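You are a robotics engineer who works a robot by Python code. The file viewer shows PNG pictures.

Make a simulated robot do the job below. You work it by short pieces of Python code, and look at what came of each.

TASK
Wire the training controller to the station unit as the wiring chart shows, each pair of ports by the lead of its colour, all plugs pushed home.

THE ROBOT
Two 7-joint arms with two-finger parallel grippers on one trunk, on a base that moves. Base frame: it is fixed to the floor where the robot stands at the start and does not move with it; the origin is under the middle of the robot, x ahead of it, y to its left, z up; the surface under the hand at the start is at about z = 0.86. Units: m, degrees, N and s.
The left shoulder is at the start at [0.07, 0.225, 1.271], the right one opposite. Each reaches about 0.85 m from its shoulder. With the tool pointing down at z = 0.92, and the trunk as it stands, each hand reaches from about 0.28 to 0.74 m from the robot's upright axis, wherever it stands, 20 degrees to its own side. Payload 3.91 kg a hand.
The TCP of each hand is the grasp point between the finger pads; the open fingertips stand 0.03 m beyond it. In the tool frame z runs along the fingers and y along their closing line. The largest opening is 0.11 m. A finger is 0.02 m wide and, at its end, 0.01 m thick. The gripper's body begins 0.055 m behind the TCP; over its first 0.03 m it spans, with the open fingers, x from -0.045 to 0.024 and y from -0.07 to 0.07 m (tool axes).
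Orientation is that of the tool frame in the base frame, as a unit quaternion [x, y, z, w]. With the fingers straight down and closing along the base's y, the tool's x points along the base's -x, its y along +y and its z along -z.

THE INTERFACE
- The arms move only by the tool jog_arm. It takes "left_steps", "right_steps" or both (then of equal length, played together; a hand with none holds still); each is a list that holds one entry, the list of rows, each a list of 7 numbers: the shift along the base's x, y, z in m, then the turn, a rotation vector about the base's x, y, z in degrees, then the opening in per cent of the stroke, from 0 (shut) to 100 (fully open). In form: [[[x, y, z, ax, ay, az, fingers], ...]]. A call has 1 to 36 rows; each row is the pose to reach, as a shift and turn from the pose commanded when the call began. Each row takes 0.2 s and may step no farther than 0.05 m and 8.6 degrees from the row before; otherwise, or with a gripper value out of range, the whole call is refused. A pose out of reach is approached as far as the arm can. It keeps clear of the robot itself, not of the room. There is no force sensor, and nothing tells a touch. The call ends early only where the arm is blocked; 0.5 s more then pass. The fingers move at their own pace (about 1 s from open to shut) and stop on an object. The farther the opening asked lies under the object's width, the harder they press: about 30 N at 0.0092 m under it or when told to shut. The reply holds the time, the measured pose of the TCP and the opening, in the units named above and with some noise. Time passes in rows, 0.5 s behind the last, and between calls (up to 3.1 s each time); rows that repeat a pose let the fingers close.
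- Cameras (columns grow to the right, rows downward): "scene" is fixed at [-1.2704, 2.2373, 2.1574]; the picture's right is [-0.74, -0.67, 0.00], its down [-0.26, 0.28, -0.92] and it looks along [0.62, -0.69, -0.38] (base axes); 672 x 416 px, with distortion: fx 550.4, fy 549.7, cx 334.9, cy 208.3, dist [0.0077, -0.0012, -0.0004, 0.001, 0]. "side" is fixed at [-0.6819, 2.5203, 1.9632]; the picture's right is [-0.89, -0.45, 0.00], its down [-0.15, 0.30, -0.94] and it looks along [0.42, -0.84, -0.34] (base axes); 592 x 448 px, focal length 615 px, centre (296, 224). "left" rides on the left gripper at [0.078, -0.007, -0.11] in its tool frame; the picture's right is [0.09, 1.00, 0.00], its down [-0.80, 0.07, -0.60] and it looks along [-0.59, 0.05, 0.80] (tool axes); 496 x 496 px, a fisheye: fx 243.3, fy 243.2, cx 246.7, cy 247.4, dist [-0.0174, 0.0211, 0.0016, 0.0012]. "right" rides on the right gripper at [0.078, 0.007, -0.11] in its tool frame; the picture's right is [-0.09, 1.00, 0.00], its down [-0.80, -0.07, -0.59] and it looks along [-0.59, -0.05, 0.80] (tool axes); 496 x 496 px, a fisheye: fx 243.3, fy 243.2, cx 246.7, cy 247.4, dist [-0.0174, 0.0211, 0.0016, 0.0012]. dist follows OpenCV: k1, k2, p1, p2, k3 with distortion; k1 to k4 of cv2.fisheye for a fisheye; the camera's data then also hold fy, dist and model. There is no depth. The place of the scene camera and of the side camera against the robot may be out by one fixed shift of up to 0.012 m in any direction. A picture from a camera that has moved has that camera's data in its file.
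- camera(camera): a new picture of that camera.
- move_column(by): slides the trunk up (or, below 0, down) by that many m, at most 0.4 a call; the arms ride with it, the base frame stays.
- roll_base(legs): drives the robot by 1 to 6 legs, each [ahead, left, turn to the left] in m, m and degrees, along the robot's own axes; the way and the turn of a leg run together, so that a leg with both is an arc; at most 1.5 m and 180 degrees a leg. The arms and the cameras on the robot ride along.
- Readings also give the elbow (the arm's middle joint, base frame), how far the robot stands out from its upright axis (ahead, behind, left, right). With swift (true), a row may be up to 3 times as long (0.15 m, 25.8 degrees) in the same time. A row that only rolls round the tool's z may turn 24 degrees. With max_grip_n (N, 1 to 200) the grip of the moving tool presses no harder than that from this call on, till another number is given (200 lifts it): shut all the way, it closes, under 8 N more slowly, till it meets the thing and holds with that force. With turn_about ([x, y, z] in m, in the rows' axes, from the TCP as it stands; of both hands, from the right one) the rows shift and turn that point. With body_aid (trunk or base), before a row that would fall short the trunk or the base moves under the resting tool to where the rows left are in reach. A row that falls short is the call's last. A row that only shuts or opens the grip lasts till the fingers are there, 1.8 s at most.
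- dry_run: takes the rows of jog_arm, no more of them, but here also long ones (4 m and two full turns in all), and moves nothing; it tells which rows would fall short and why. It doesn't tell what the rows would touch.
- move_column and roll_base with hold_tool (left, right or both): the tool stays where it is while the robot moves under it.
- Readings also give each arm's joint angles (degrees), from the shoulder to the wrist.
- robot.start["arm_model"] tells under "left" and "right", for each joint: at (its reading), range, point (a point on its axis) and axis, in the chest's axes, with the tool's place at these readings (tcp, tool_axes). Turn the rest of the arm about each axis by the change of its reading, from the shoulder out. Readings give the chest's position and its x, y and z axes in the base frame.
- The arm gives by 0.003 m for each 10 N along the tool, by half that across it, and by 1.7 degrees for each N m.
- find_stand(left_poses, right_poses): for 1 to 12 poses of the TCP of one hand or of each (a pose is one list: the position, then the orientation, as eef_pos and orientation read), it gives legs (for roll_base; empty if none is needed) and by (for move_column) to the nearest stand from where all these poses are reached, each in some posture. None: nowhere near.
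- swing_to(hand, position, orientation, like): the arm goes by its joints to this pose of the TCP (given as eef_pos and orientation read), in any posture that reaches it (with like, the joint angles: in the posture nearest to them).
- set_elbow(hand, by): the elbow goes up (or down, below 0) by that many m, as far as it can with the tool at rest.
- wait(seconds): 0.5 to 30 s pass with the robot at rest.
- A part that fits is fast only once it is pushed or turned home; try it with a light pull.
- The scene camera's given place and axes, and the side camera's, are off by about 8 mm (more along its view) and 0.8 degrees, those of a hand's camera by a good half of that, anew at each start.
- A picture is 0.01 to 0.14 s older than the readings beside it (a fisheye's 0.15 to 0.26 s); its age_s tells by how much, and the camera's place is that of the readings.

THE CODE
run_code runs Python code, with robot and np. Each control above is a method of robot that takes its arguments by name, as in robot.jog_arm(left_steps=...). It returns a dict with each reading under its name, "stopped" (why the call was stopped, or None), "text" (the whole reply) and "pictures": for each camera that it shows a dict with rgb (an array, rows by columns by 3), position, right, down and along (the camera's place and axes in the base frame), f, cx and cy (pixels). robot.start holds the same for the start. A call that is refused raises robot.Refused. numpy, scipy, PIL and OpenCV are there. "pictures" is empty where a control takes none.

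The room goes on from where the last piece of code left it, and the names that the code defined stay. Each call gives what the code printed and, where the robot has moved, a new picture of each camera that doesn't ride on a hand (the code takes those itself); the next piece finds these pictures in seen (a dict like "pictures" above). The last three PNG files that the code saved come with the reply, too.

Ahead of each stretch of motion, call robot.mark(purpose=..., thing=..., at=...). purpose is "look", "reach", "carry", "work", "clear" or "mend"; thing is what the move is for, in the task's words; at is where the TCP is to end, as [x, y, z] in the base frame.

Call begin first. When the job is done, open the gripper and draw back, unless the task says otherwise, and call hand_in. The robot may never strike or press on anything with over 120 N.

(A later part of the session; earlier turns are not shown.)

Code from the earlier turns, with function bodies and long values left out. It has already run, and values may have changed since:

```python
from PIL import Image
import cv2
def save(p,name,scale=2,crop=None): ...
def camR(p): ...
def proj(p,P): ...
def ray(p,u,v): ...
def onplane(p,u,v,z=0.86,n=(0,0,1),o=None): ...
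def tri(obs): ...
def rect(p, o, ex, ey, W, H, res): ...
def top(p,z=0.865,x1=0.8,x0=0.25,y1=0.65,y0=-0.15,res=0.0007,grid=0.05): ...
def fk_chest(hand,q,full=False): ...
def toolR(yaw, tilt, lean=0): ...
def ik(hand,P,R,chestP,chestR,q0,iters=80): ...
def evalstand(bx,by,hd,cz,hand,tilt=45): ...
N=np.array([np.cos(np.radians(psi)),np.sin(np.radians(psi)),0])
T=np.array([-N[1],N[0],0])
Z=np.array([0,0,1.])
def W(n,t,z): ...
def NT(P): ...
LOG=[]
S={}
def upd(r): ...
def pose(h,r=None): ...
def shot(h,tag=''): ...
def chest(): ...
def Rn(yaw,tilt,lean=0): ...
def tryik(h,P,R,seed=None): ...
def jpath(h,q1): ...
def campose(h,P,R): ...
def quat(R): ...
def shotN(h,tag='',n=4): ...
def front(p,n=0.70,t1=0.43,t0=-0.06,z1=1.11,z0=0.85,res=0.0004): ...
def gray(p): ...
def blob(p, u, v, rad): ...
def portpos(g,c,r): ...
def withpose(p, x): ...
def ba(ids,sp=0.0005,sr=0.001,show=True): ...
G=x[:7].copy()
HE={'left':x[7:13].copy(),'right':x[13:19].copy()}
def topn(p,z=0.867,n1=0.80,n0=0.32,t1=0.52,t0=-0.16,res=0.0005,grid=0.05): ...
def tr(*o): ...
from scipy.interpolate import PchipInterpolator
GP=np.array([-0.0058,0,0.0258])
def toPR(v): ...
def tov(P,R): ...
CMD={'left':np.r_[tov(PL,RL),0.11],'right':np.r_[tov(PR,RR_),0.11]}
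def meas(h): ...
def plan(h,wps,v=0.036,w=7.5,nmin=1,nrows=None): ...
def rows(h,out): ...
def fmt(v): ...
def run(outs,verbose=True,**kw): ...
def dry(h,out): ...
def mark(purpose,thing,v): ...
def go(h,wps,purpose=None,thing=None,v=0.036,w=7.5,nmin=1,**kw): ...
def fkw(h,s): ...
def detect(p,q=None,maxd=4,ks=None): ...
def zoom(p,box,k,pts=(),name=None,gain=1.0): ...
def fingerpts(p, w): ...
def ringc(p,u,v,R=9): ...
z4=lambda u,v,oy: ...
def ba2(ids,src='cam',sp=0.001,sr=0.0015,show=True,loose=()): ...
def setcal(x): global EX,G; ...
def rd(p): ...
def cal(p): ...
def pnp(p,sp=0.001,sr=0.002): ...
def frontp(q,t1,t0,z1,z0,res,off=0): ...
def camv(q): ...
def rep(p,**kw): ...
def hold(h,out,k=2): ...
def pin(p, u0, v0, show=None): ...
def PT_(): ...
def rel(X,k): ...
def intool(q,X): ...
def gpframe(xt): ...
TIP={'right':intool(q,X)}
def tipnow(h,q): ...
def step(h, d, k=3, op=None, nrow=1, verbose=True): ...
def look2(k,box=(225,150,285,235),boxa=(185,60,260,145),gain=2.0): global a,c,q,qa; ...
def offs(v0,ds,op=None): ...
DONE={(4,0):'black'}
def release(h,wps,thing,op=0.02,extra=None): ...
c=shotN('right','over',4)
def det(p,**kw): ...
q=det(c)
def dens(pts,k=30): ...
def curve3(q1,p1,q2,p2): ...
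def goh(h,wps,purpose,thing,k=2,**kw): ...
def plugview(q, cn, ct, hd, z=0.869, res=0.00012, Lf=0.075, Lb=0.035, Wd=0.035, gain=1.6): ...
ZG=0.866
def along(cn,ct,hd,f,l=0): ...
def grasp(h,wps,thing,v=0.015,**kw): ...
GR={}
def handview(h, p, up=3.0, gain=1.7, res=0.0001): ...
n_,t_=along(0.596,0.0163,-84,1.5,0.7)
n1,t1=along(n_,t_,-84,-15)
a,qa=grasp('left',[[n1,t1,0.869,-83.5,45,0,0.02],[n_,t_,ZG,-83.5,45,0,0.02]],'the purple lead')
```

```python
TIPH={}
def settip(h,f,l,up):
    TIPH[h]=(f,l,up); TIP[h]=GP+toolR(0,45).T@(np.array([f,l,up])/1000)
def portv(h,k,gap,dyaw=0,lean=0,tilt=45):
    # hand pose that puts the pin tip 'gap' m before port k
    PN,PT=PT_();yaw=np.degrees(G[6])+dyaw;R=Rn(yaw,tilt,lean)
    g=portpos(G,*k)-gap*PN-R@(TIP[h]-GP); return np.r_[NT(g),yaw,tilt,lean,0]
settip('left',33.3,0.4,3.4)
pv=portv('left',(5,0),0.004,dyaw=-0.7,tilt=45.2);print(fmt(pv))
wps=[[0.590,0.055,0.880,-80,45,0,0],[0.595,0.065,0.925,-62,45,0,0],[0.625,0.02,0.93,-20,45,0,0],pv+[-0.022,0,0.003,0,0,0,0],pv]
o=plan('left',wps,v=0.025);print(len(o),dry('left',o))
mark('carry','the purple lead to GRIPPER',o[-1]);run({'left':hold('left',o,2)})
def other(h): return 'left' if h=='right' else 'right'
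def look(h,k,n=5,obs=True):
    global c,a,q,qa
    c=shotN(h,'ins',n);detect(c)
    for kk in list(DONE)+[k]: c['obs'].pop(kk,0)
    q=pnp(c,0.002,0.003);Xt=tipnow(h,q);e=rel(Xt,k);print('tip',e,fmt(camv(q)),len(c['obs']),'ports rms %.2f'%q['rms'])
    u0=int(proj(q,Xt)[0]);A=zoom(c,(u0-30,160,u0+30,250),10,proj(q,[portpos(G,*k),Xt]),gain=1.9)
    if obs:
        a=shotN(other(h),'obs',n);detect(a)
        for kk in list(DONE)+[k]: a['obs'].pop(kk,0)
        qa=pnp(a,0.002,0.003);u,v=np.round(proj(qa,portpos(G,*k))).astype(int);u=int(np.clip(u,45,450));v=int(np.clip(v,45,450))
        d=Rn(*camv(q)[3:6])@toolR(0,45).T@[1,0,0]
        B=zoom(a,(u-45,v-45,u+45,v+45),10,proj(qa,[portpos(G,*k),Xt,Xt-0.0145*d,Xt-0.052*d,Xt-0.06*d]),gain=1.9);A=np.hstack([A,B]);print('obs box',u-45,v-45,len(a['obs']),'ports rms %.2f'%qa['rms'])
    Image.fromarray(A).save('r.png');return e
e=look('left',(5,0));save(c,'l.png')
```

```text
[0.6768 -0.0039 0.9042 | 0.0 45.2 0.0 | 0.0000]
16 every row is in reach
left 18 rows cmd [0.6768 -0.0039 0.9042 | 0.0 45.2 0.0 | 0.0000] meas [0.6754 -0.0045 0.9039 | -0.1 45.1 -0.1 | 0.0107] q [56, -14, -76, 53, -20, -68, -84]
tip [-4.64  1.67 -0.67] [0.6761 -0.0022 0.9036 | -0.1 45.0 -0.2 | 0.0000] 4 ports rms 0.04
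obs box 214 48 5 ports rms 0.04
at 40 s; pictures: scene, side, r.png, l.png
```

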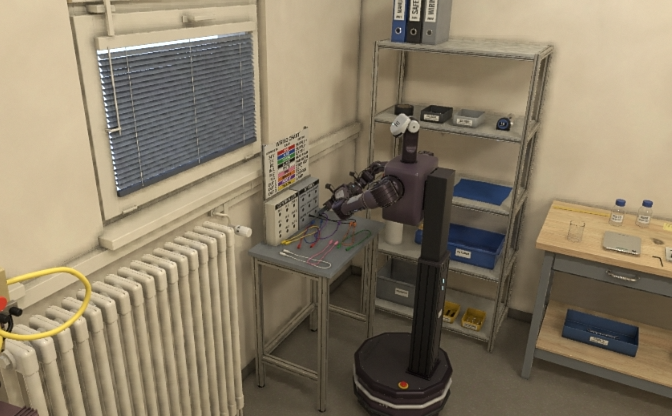

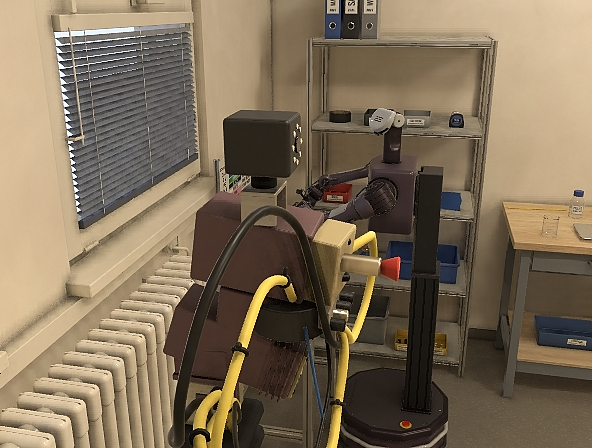

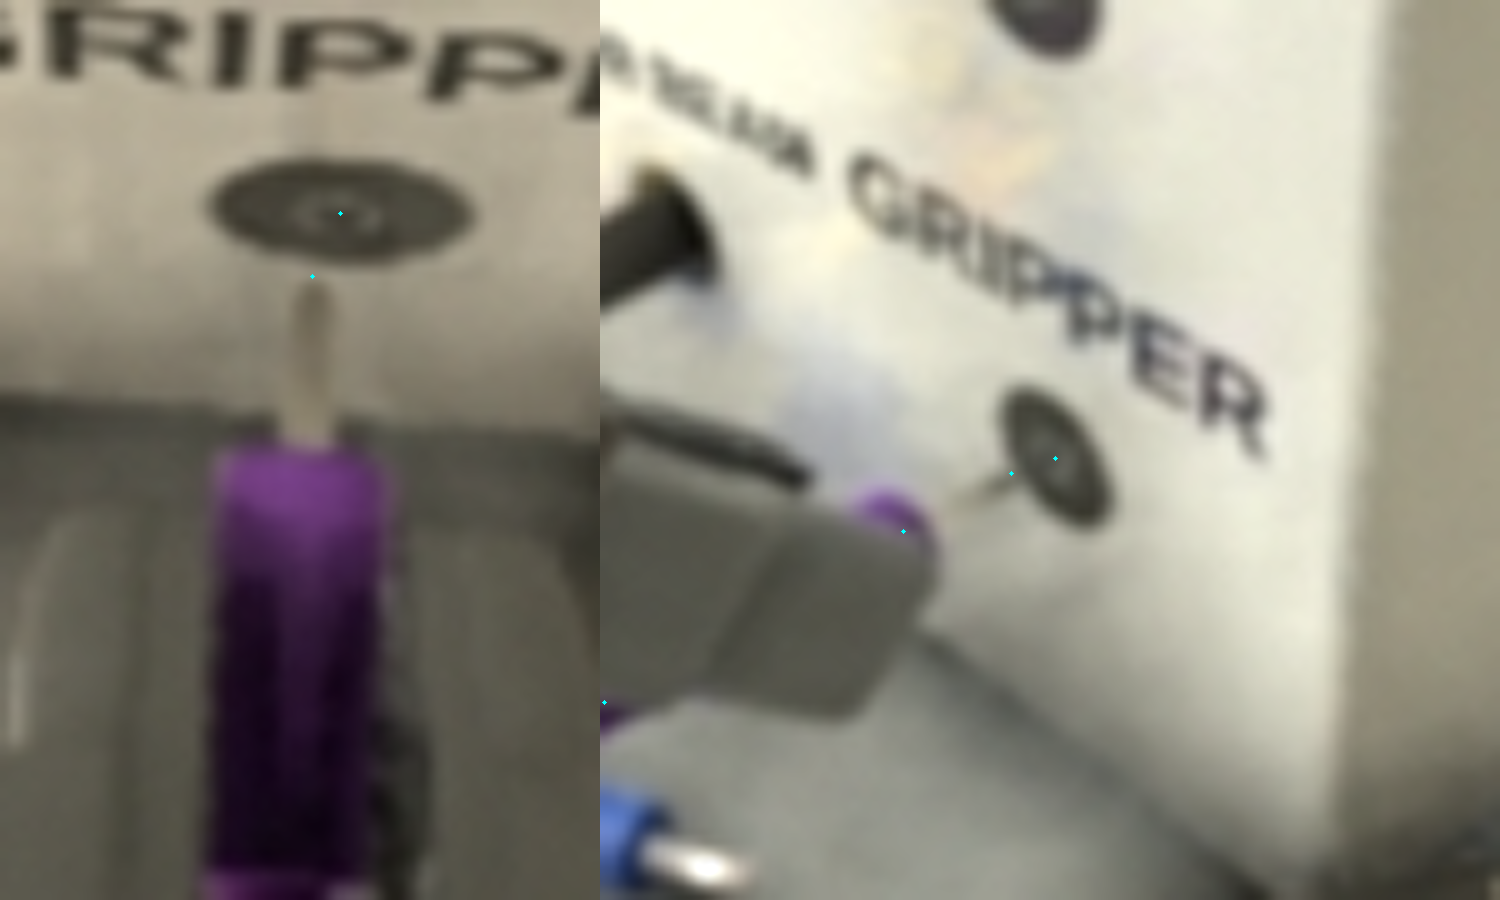

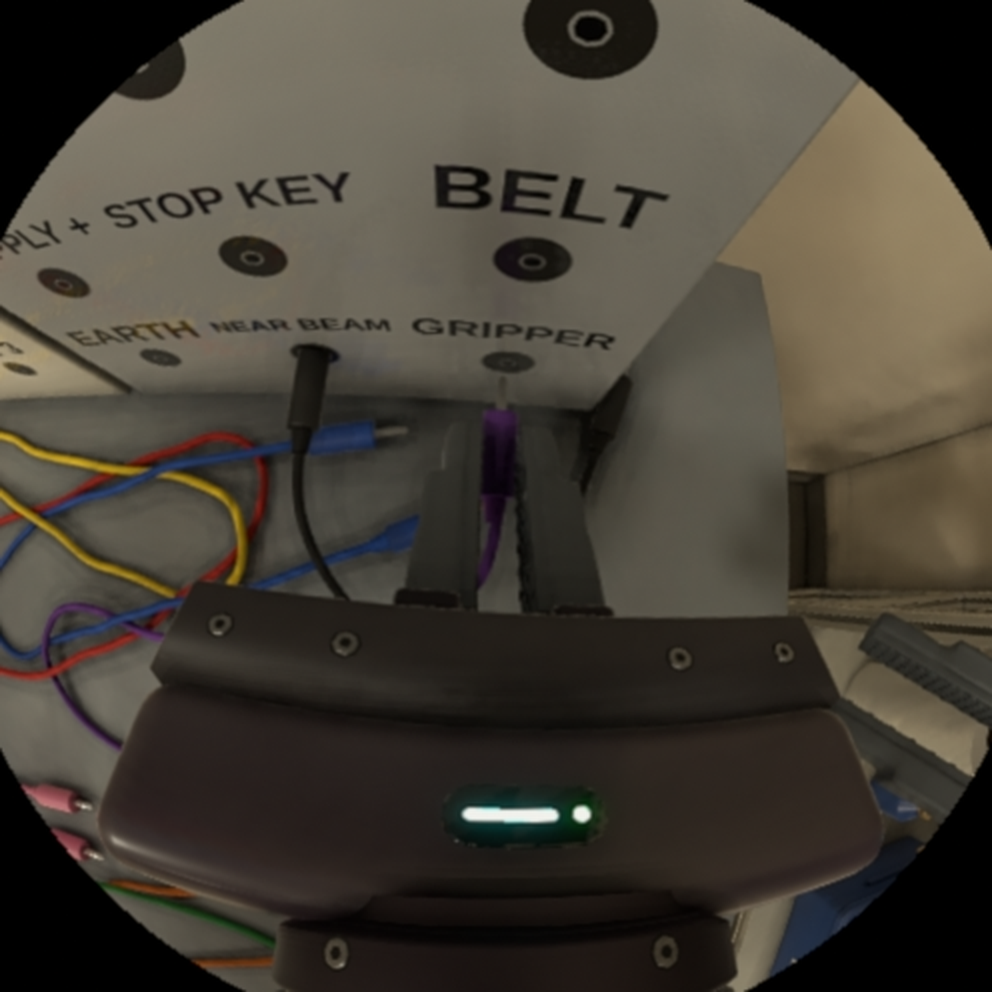

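```python
def depth(h,k,n=2):
    global c,q
    c=shotN(h,'ins',n);detect(c)
    for kk in list(DONE)+[k]: c['obs'].pop(kk,0)
    q=pnp(c,0.002,0.003);e=rel(tipnow(h,q),k);print('  tip',e,len(c['obs']),'ports rms %.2f'%q['rms'],'tilt %.1f'%camv(q)[4]);return e
def insert(h,k,e,thing,press=6.5):
    v0=CMD[h].copy();g=-e[0];l=-e[1];u=-e[2]
    P=lambda ds:offs(v0,[(g+d,l,u) for d in ds])
    mark('work',thing,P([14.3])[0])
    pre=[-2.2,-1.2] if np.hypot(l,u)>0.7 else [-1.2]
    run({h:hold(h,P(pre+[1.5,4.5,7]),1)});e1=depth(h,k)
    if e1[0]<2.2: print('NOT ENTERED');return False
    run({h:hold(h,P([12,17,14.35+press]),2)});e2=depth(h,k)
    if e2[0]<13.6: print('NOT HOME');return False
    run({h:hold(h,P([16,12.3]),1)});e3=depth(h,k)
    ok=e3[0]>e2[0]-0.3;print('holds' if ok else 'CAME OUT');return ok
ok=insert('left',(5,0),e+[0,0,-0.2],'the purple lead into GRIPPER')
e=look('left',(5,0),n=3)
```

```text
left 6 rows cmd [0.6885 -0.0055 0.9051 | 0.0 45.2 0.0 | 0.0000] meas [0.6890 -0.0054 0.9047 | 0.2 45.1 0.1 | 0.0107] q [58, -16, -76, 48, -20, -66, -85]
  tip [5.25 0.38 0.14] 4 ports rms 0.04 tilt 45.0
left 5 rows cmd [0.7023 -0.0053 0.9051 | 0.0 45.2 0.0 | 0.0000] meas [0.6897 -0.0038 0.9046 | 0.3 44.8 0.1 | 0.0107] q [58, -17, -76, 46, -20, -65, -85]
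  tip [8.97 0.39 0.2 ] 3 ports rms 0.03 tilt 44.7
NOT HOME
tip [8.96 0.43 0.17] [0.6897 -0.0035 0.9046 | 0.2 44.7 0.1 | 0.0000] 3 ports rms 0.03
obs box 215 48 3 ports rms 0.02
at 42 s; pictures: scene, side, r.png
```

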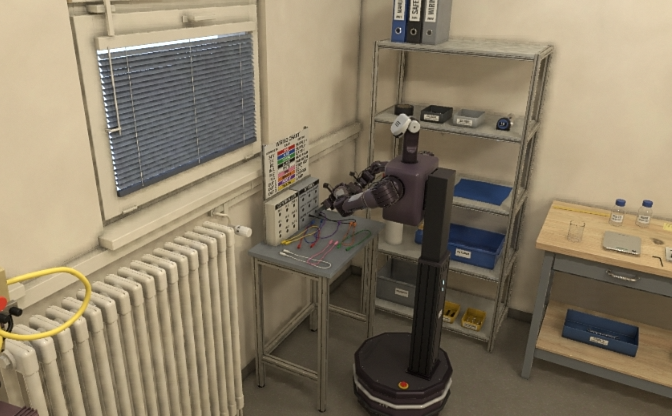

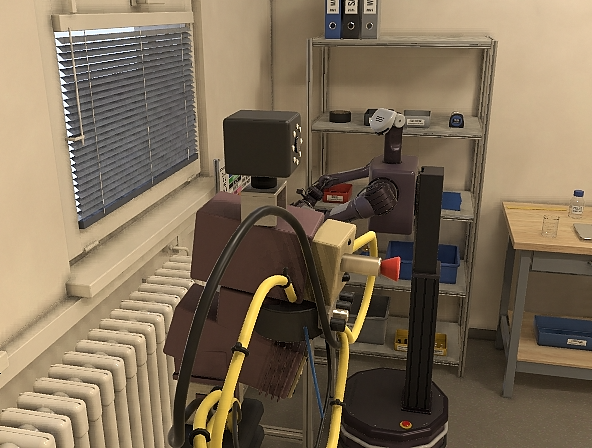

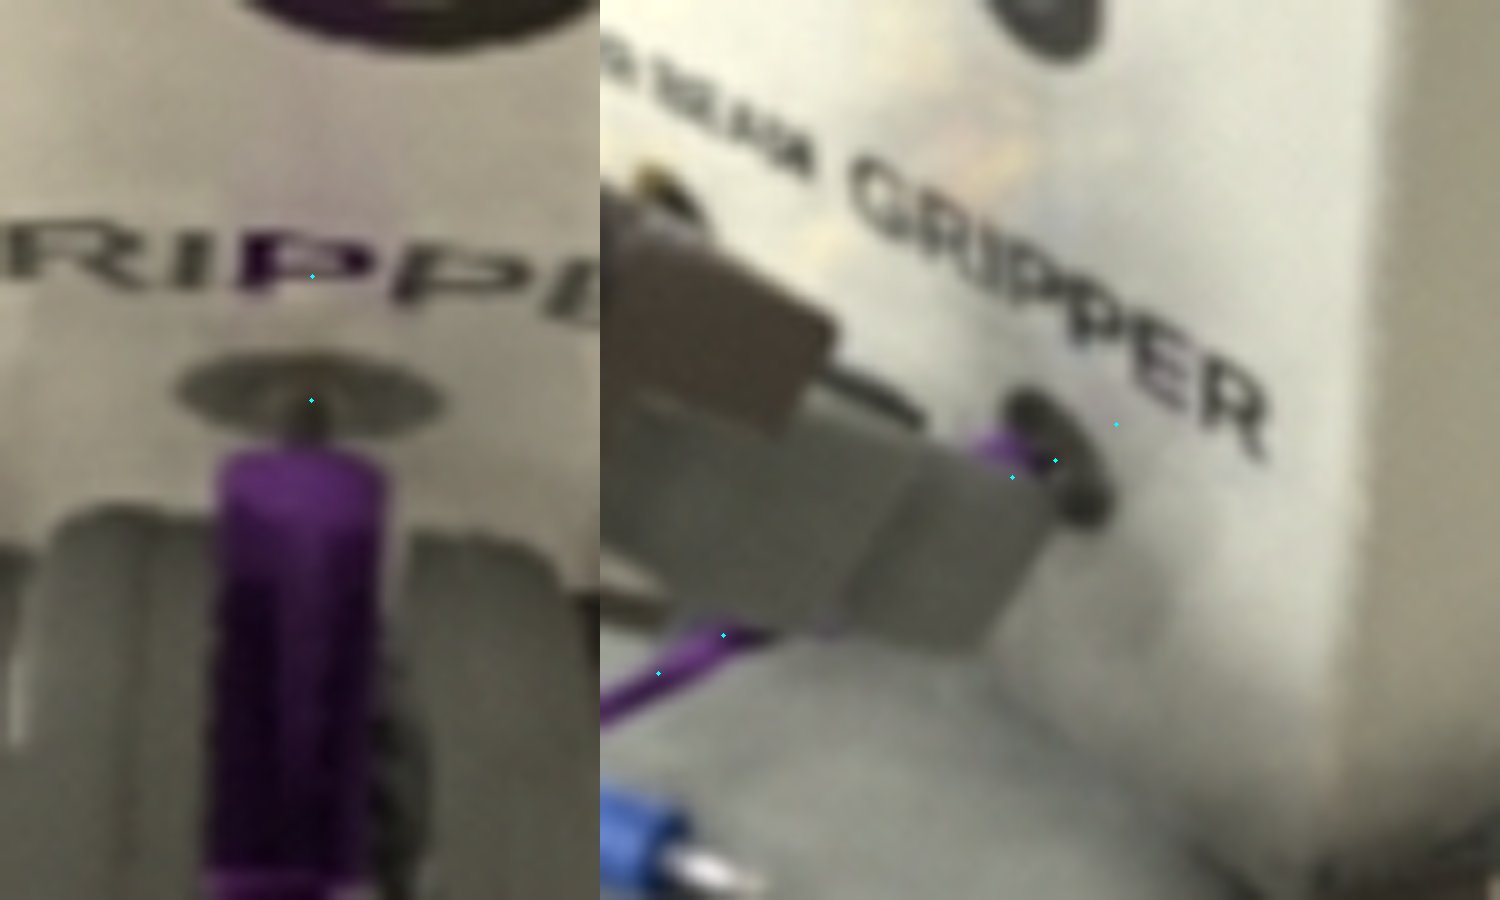

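```python
print({k:v for k,v in S.items()})
print(dry('left',offs(CMD['left'],[(0.5,0,0),(3,0,0),(6,0,0),(12,0,0)])))
```

```text
{'stopped': None, 'time_s': 41.8, 'left_eef_pos': [0.6579, 0.1539, 0.927], 'left_orientation': [0.918, 0.111, 0.378, -0.047], 'left_grip_width': 0.0107, 'left_joint angles': [58.0, -17.3, -75.6, 46.3, -20.3, -65.1, -85.3], 'left_elbow': [0.2896, 0.384, 1.1267], 'right_eef_pos': [0.6159, 0.0049, 0.9553], 'right_orientation': [0.743, 0.505, 0.364, -0.246], 'right_grip_width': 0.0203, 'right_joint angles': [36.0, 75.3, -51.3, 91.4, -37.8, 24.2, -130.5], 'right_elbow': [0.2664, -0.2703, 1.2041], 'trunk travel left (down, up)': [-0.766, 0.174], 'robot x, y, heading': [0.0155, 0.1952, 13.4], 'stands out': [0.643, 0.265, 0.292, 0.577], 'chest position': [0.0194, 0.1944, 1.2712], 'chest axes': [[0.9722, 0.2341, -0.0019], [-0.2341, 0.9722, 0.0018], [0.0023, -0.0013, 1.0]], 'arm_model': {'left': {'at': [5.12, 140.2, -15.05, 105.65, -66.0, 45.59, 106.5], 'range': [[-66.0, 170.0], [-23.0, 147.0], [-147.0, 147.0], [2.0, 144.0], [-84.0, 84.0], [-115.0, 115.0], [-172.0, 172.0]], 'point': [[0.0663, 0.1523, 0.0007], [0.0663, 0.2223, 0.0009], [0.0599, 0.2797, 0.0698], [0.0646, 0.4178, 0.2293], [0.3421, 0.4369, 0.1638], [0.3575, 0.4884, 0.1115], [0.3578, 0.4886, 0.0565]], 'axis': [[0.0, -1.0, -0.0022], [0.9958, -0.0002, 0.0921], [0.0707, -0.6384, -0.7664], [-0.2017, 0.7433, -0.6378], [-0.1954, -0.6686, -0.7175], [-0.9588, 0.284, -0.0035], [-0.0047, -0.0032, 1.0]], 'slides': [False, False, False, False, False, False, False], 'tcp': [0.3584, 0.489, -0.0784], 'tool_axes': [[-1.0, 0.0, -0.0047], [-0.0001, 1.0, 0.0032], [0.0047, 0.0032, -1.0]]}, 'right': {'at': [148.15, 1.72, -102.33, 87.87, -83.7, 58.29, 172.86], 'range': [[-66.0, 170.0], [-23.0, 147.0], [-147.0, 147.0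], [2.0, 144.0], [-84.0, 84.0], [-115.0, 115.0], [-172.0, 172.0]], 'point': [[0.0663, -0.1577, 0.0], [0.0663, -0.2277, -0.0001], [0.1136, -0.2306, 0.0764], [0.2277, -0.2178, 0.2534], [0.2998, 0.0587, 0.2552], [0.3633, 0.0509, 0.2161], [0.3636, 0.0511, 0.1611]], 'axis': [[0.0, -1.0, -0.0022], [0.851, 0.0011, -0.5252], [0.525, -0.0318, 0.8505], [-0.828, 0.2123, 0.519], [0.5173, -0.0681, 0.8531], [0.1243, 0.9922, 0.0039], [0.0049, 0.0033, -1.0]], 'slides': [False, False, False, False, False, False, False], 'tcp': [0.3642, 0.0515, 0.0261], 'tool_axes': [[-1.0, 0.0, -0.0049], [0.0, 1.0, 0.0033], [0.0049, 0.0033, -1.0]]}}, "right joints allow a turn about the tool's z of": [320.0, -40.0], "left joints allow a turn about the tool's z of": [30.0, -10.0], 'left hand out of reach, approached as far as the arm can': "row 2 (row 2: the arm would meet the robot's body; short by 0.005 m and 0.0 degrees)"}
left hand would fall short: row 4 (row 4: the arm would meet the robot's body; short by 0.009 m and 0.0 degrees; the last pose is in reach with the trunk moved by -0.1 m; with body_aid the robot looks for a place from which the rows are in reach)
at 42 s; pictures: scene, side
```

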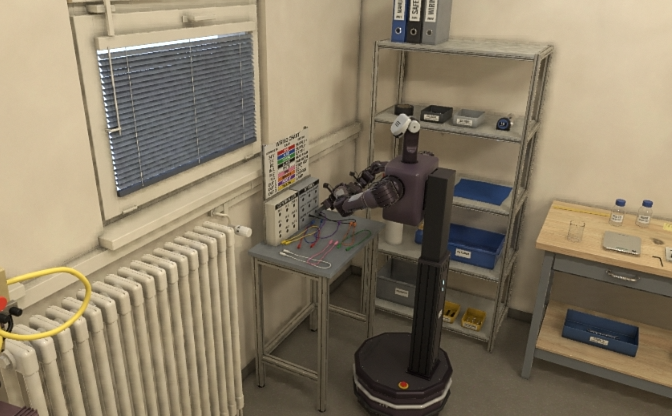

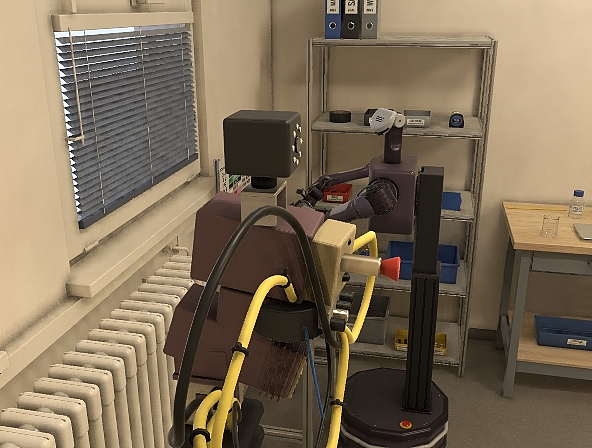

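```python
def upd(r):
    for k in [k for k in S if 'reach' in k or 'allow' in k]: del S[k]
    for k,v in r.items():
        if k not in('pictures','text'): S[k]=v
    for k,v in r.items():
        if 'reach' in k or 'short' in k or 'block' in k: print('!!',k,v)
    return r
CMD['left']=np.r_[meas('left')[:6],0]
def abouttip(h,v0,dl,fw=0):
    P,R=toPR(v0);X=P+R@TIP[h];v=v0.copy();v[5]+=dl;R2=Rn(*v[3:6]);v[:3]=NT(X-R2@(TIP[h]-GP)+PT_()[0]*fw/1000);return v
for L_ in(-10,-15,-20):
    o=np.array([abouttip('left',CMD['left'],L_*s,f) for s,f in((.33,0),(.67,1),(1,2),(1,7),(1,12),(1,24))]);print(L_,dry('left',o))
```

```text
-10 every row is in reach
-15 every row is in reach
-20 every row is in reach
at 42 s; pictures: scene, side
```

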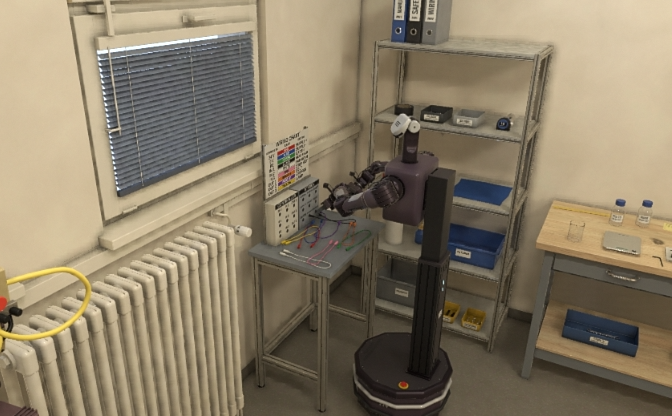

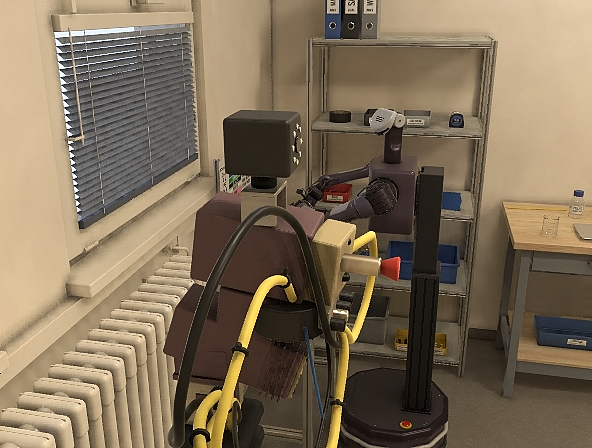

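```python
o=np.array([abouttip('left',CMD['left'],-8*s,f) for s,f in((.25,0.5),(.55,1.5),(.85,3),(1,5),(1,8),(1,10.5))]);print(dry('left',o))
mark('work','the purple lead into GRIPPER',o[-1]);run({'left':hold('left',o,2)})
e=look('left',(5,0),n=3);print(S['chest position'],S['chest axes'])
```

```text
every row is in reach
left 8 rows cmd [0.7002 -0.0041 0.9047 | 0.3 44.8 -7.9 | 0.0000] meas [0.6954 -0.0038 0.9057 | 0.3 44.4 -7.1 | 0.0107] q [57, -14, -74, 50, -19, -60, -83]
tip [14.39  0.21 -0.21] [0.6951 -0.0040 0.9045 | 0.2 44.4 -7.1 | 0.0000] 4 ports rms 0.18
obs box 216 49 3 ports rms 0.03
[0.0158, 0.1946, 1.2717] [[0.9722, 0.234, -0.0001], [-0.234, 0.9722, 0.0012], [0.0003, -0.0011, 1.0]]
at 44 s; pictures: scene, side, r.png
```

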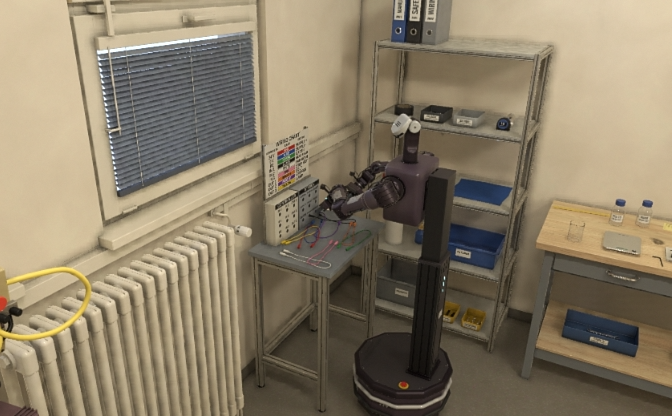

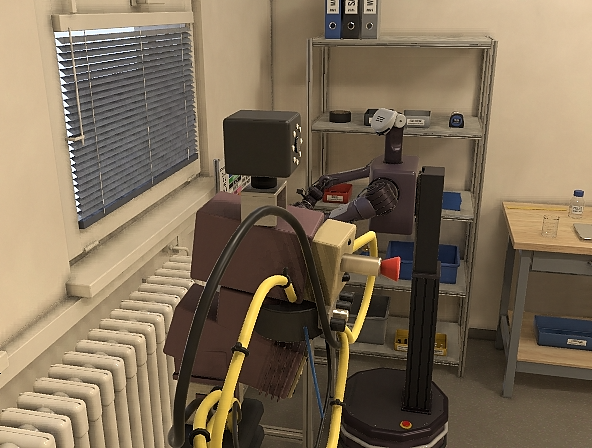

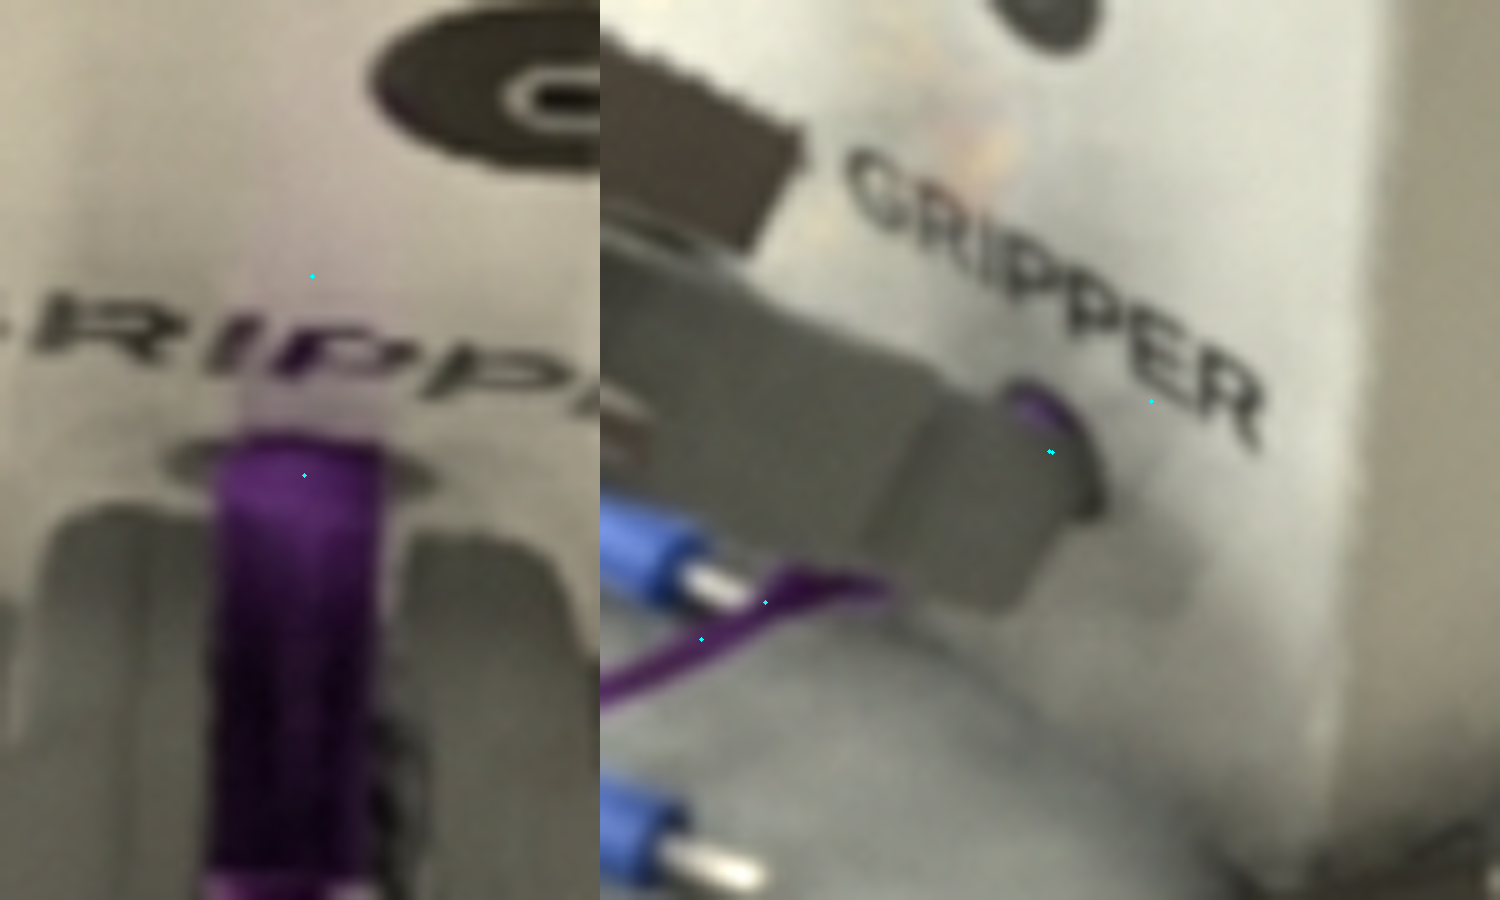

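```python
run({'left':hold('left',offs(CMD['left'],[(1.2,0,0),(-3,0,0),(-7,0,0)]),1)});e3=depth('left',(5,0))
if e3[0]>14.0:
    DONE[(5,0)]='purple'
    o=release('left',[[0.61,0.08,0.975,-12,47,-4,0.02],[0.56,0.27,0.99,-25,50,0,0.02]],'purple')
    mark('clear','the purple lead',o[-1]); run({'left':hold('left',o,1)})
    a=shotN('left','over',4);c=shotN('right','over',4);qa=det(a);q=det(c)
    save(c,'r.png');save(a,'l.png');Image.fromarray(topn(qa,z=0.867)).save('s.png')
```

```text
left 4 rows cmd [0.6932 -0.0042 0.9047 | 0.3 44.8 -7.9 | 0.0000] meas [0.6953 -0.0038 0.9054 | 0.2 44.9 -7.7 | 0.0107] q [56, -12, -74, 53, -17, -61, -85]
  tip [14.49  0.15 -0.1 ] 4 ports rms 0.17 tilt 44.9
left 16 rows cmd [0.5600 0.2700 0.9900 | -25.0 50.0 0.0 | 0.0200] meas [0.5626 0.2693 0.9927 | -25.2 50.6 -0.1 | 0.0196] q [30, 51, -45, 128, -43, -50, -92]
left 14 ports rms 0.04 pnp [0.5625 0.2646 0.9913 | -25.3 50.3 -0.1 | 0.0000]
right 5 ports rms 0.03 pnp [0.6107 -0.1246 0.9349 | 54.9 52.2 0.0 | 0.0000]
at 48 s; pictures: scene, side, r.png, l.png, s.png
```

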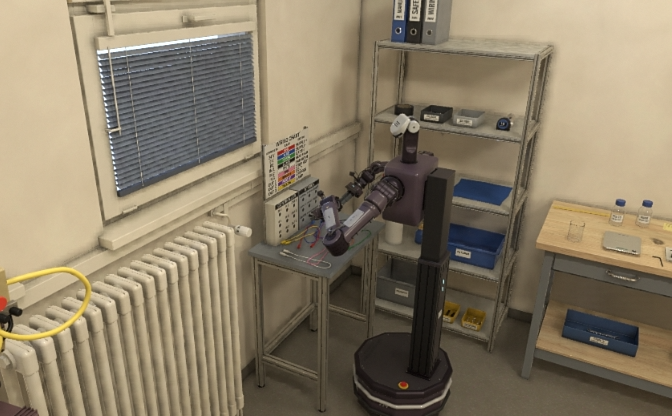

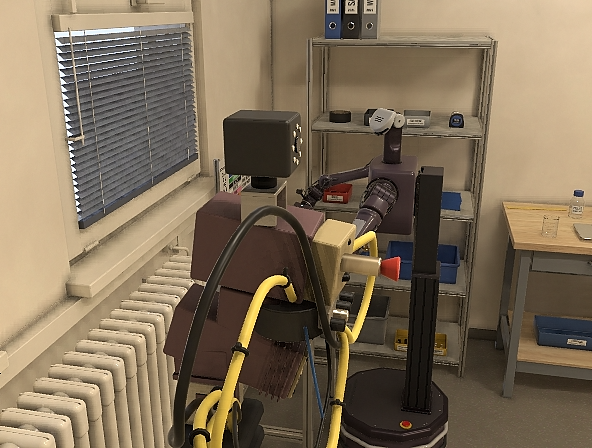

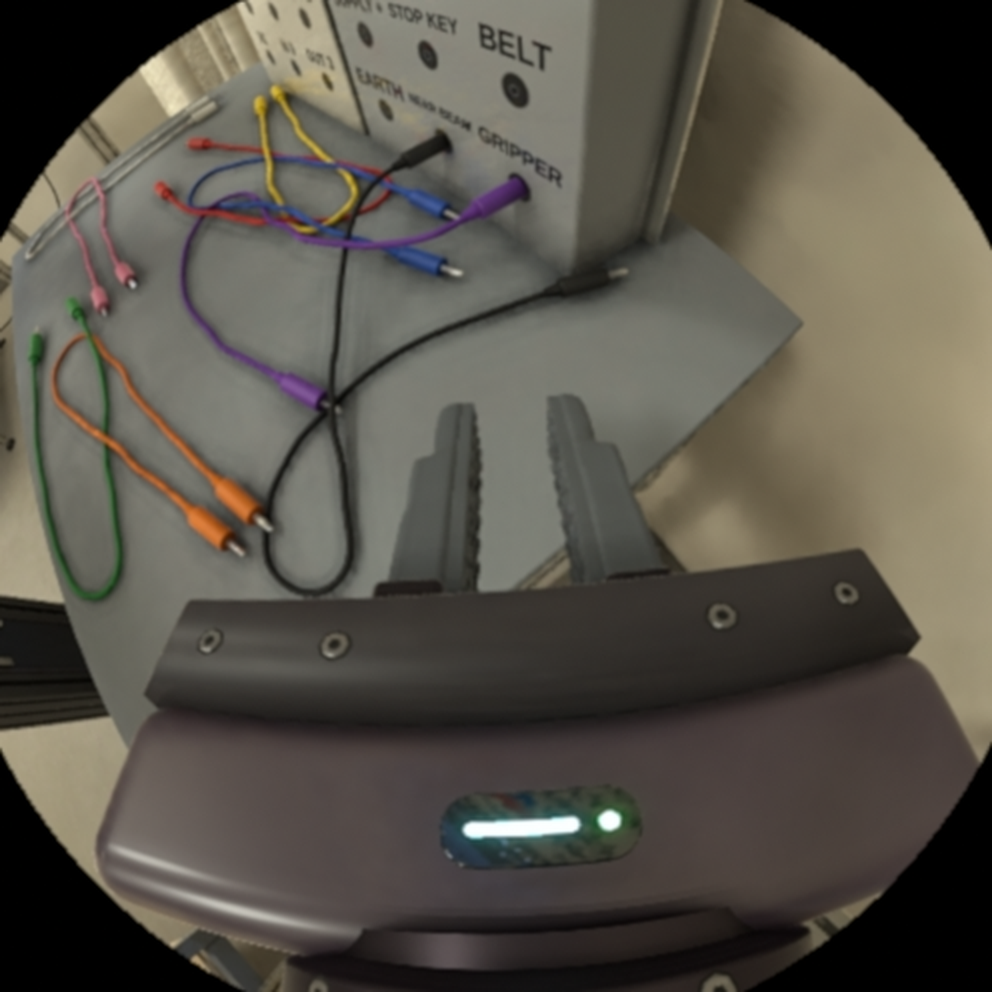

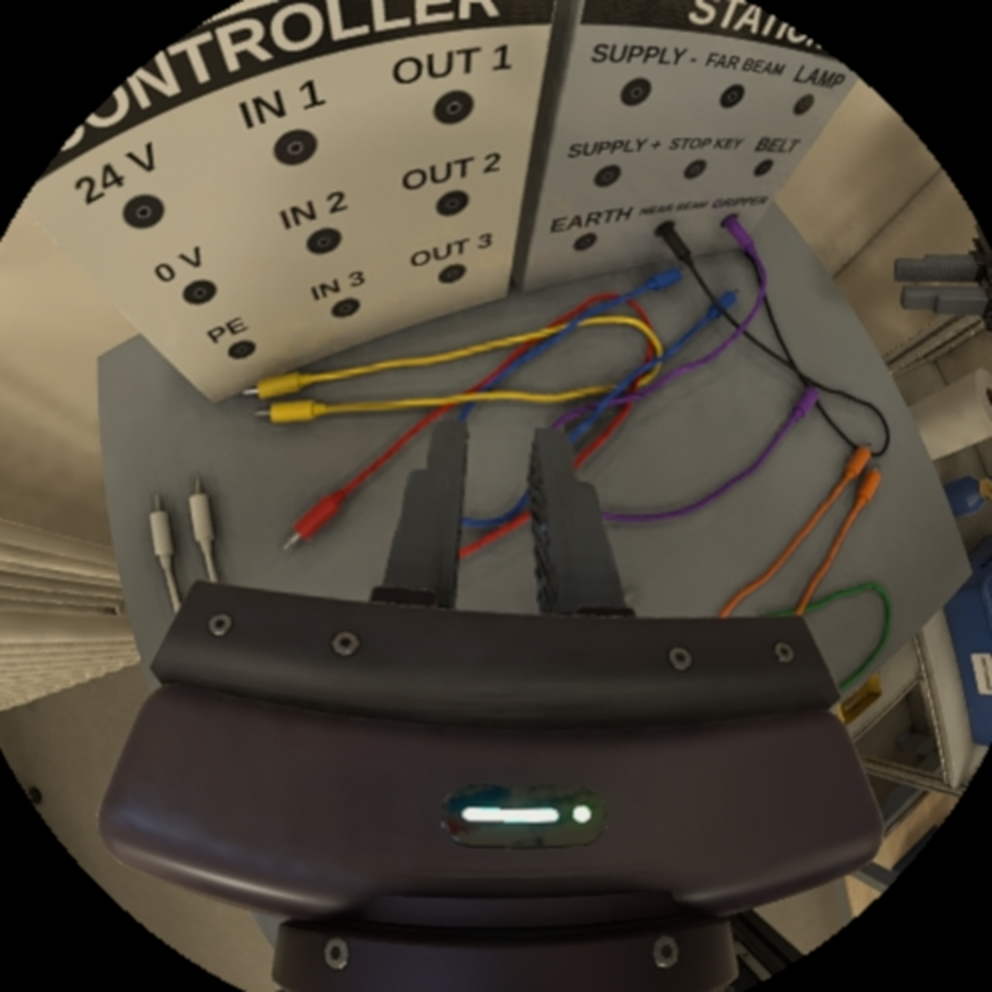

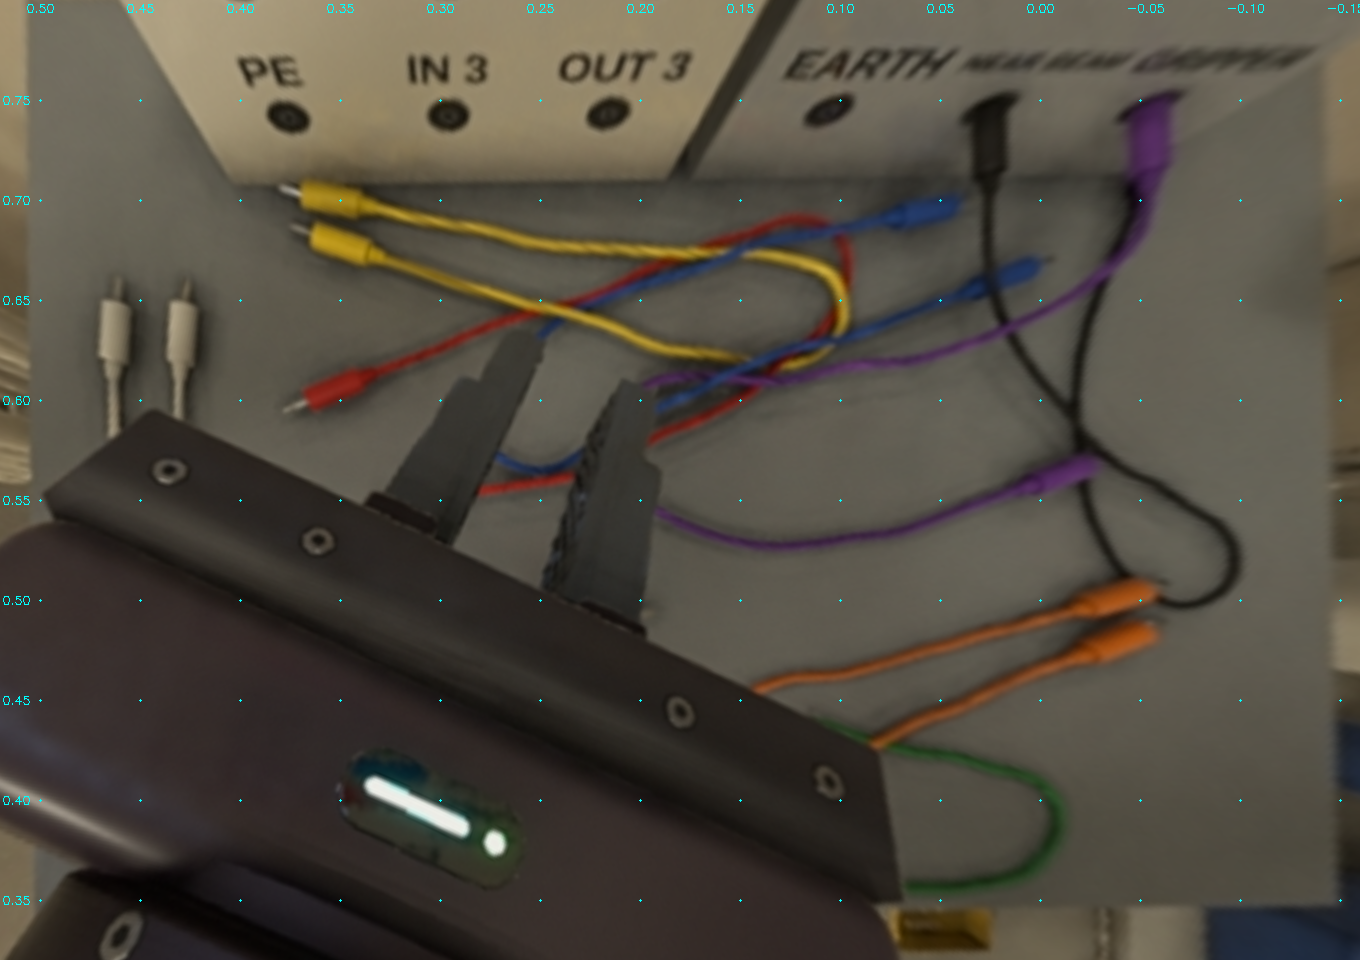

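```python
a=shotN('left','over',8);c=shotN('right','over',8);qa=det(a);q=det(c)
zoom(a,(195,130,375,290),8,name='l.png',gain=1.7);zoom(c,(70,35,240,150),9,name='r.png',gain=1.5)
print([(p['id'],p['tag']) for p in LOG if p['hand']=='left' and p['tag'] in('ins','over','obs NEAR')])
zoom(LOG[17],(170,125,320,310),7,name='s.png',gain=1.7);0
```

```text
left 14 ports rms 0.04 pnp [0.5625 0.2646 0.9913 | -25.3 50.3 -0.1 | 0.0000]
right 5 ports rms 0.03 pnp [0.6107 -0.1246 0.9348 | 54.9 52.2 0.0 | 0.0000]
[(15, 'obs NEAR'), (17, 'obs NEAR'), (19, 'obs NEAR'), (30, 'over'), (34, 'ins'), (36, 'ins'), (37, 'ins'), (38, 'ins'), (40, 'ins'), (42, 'ins'), (43, 'over'), (45, 'over')]
at 48 s; pictures: l.png, r.png, s.png
```

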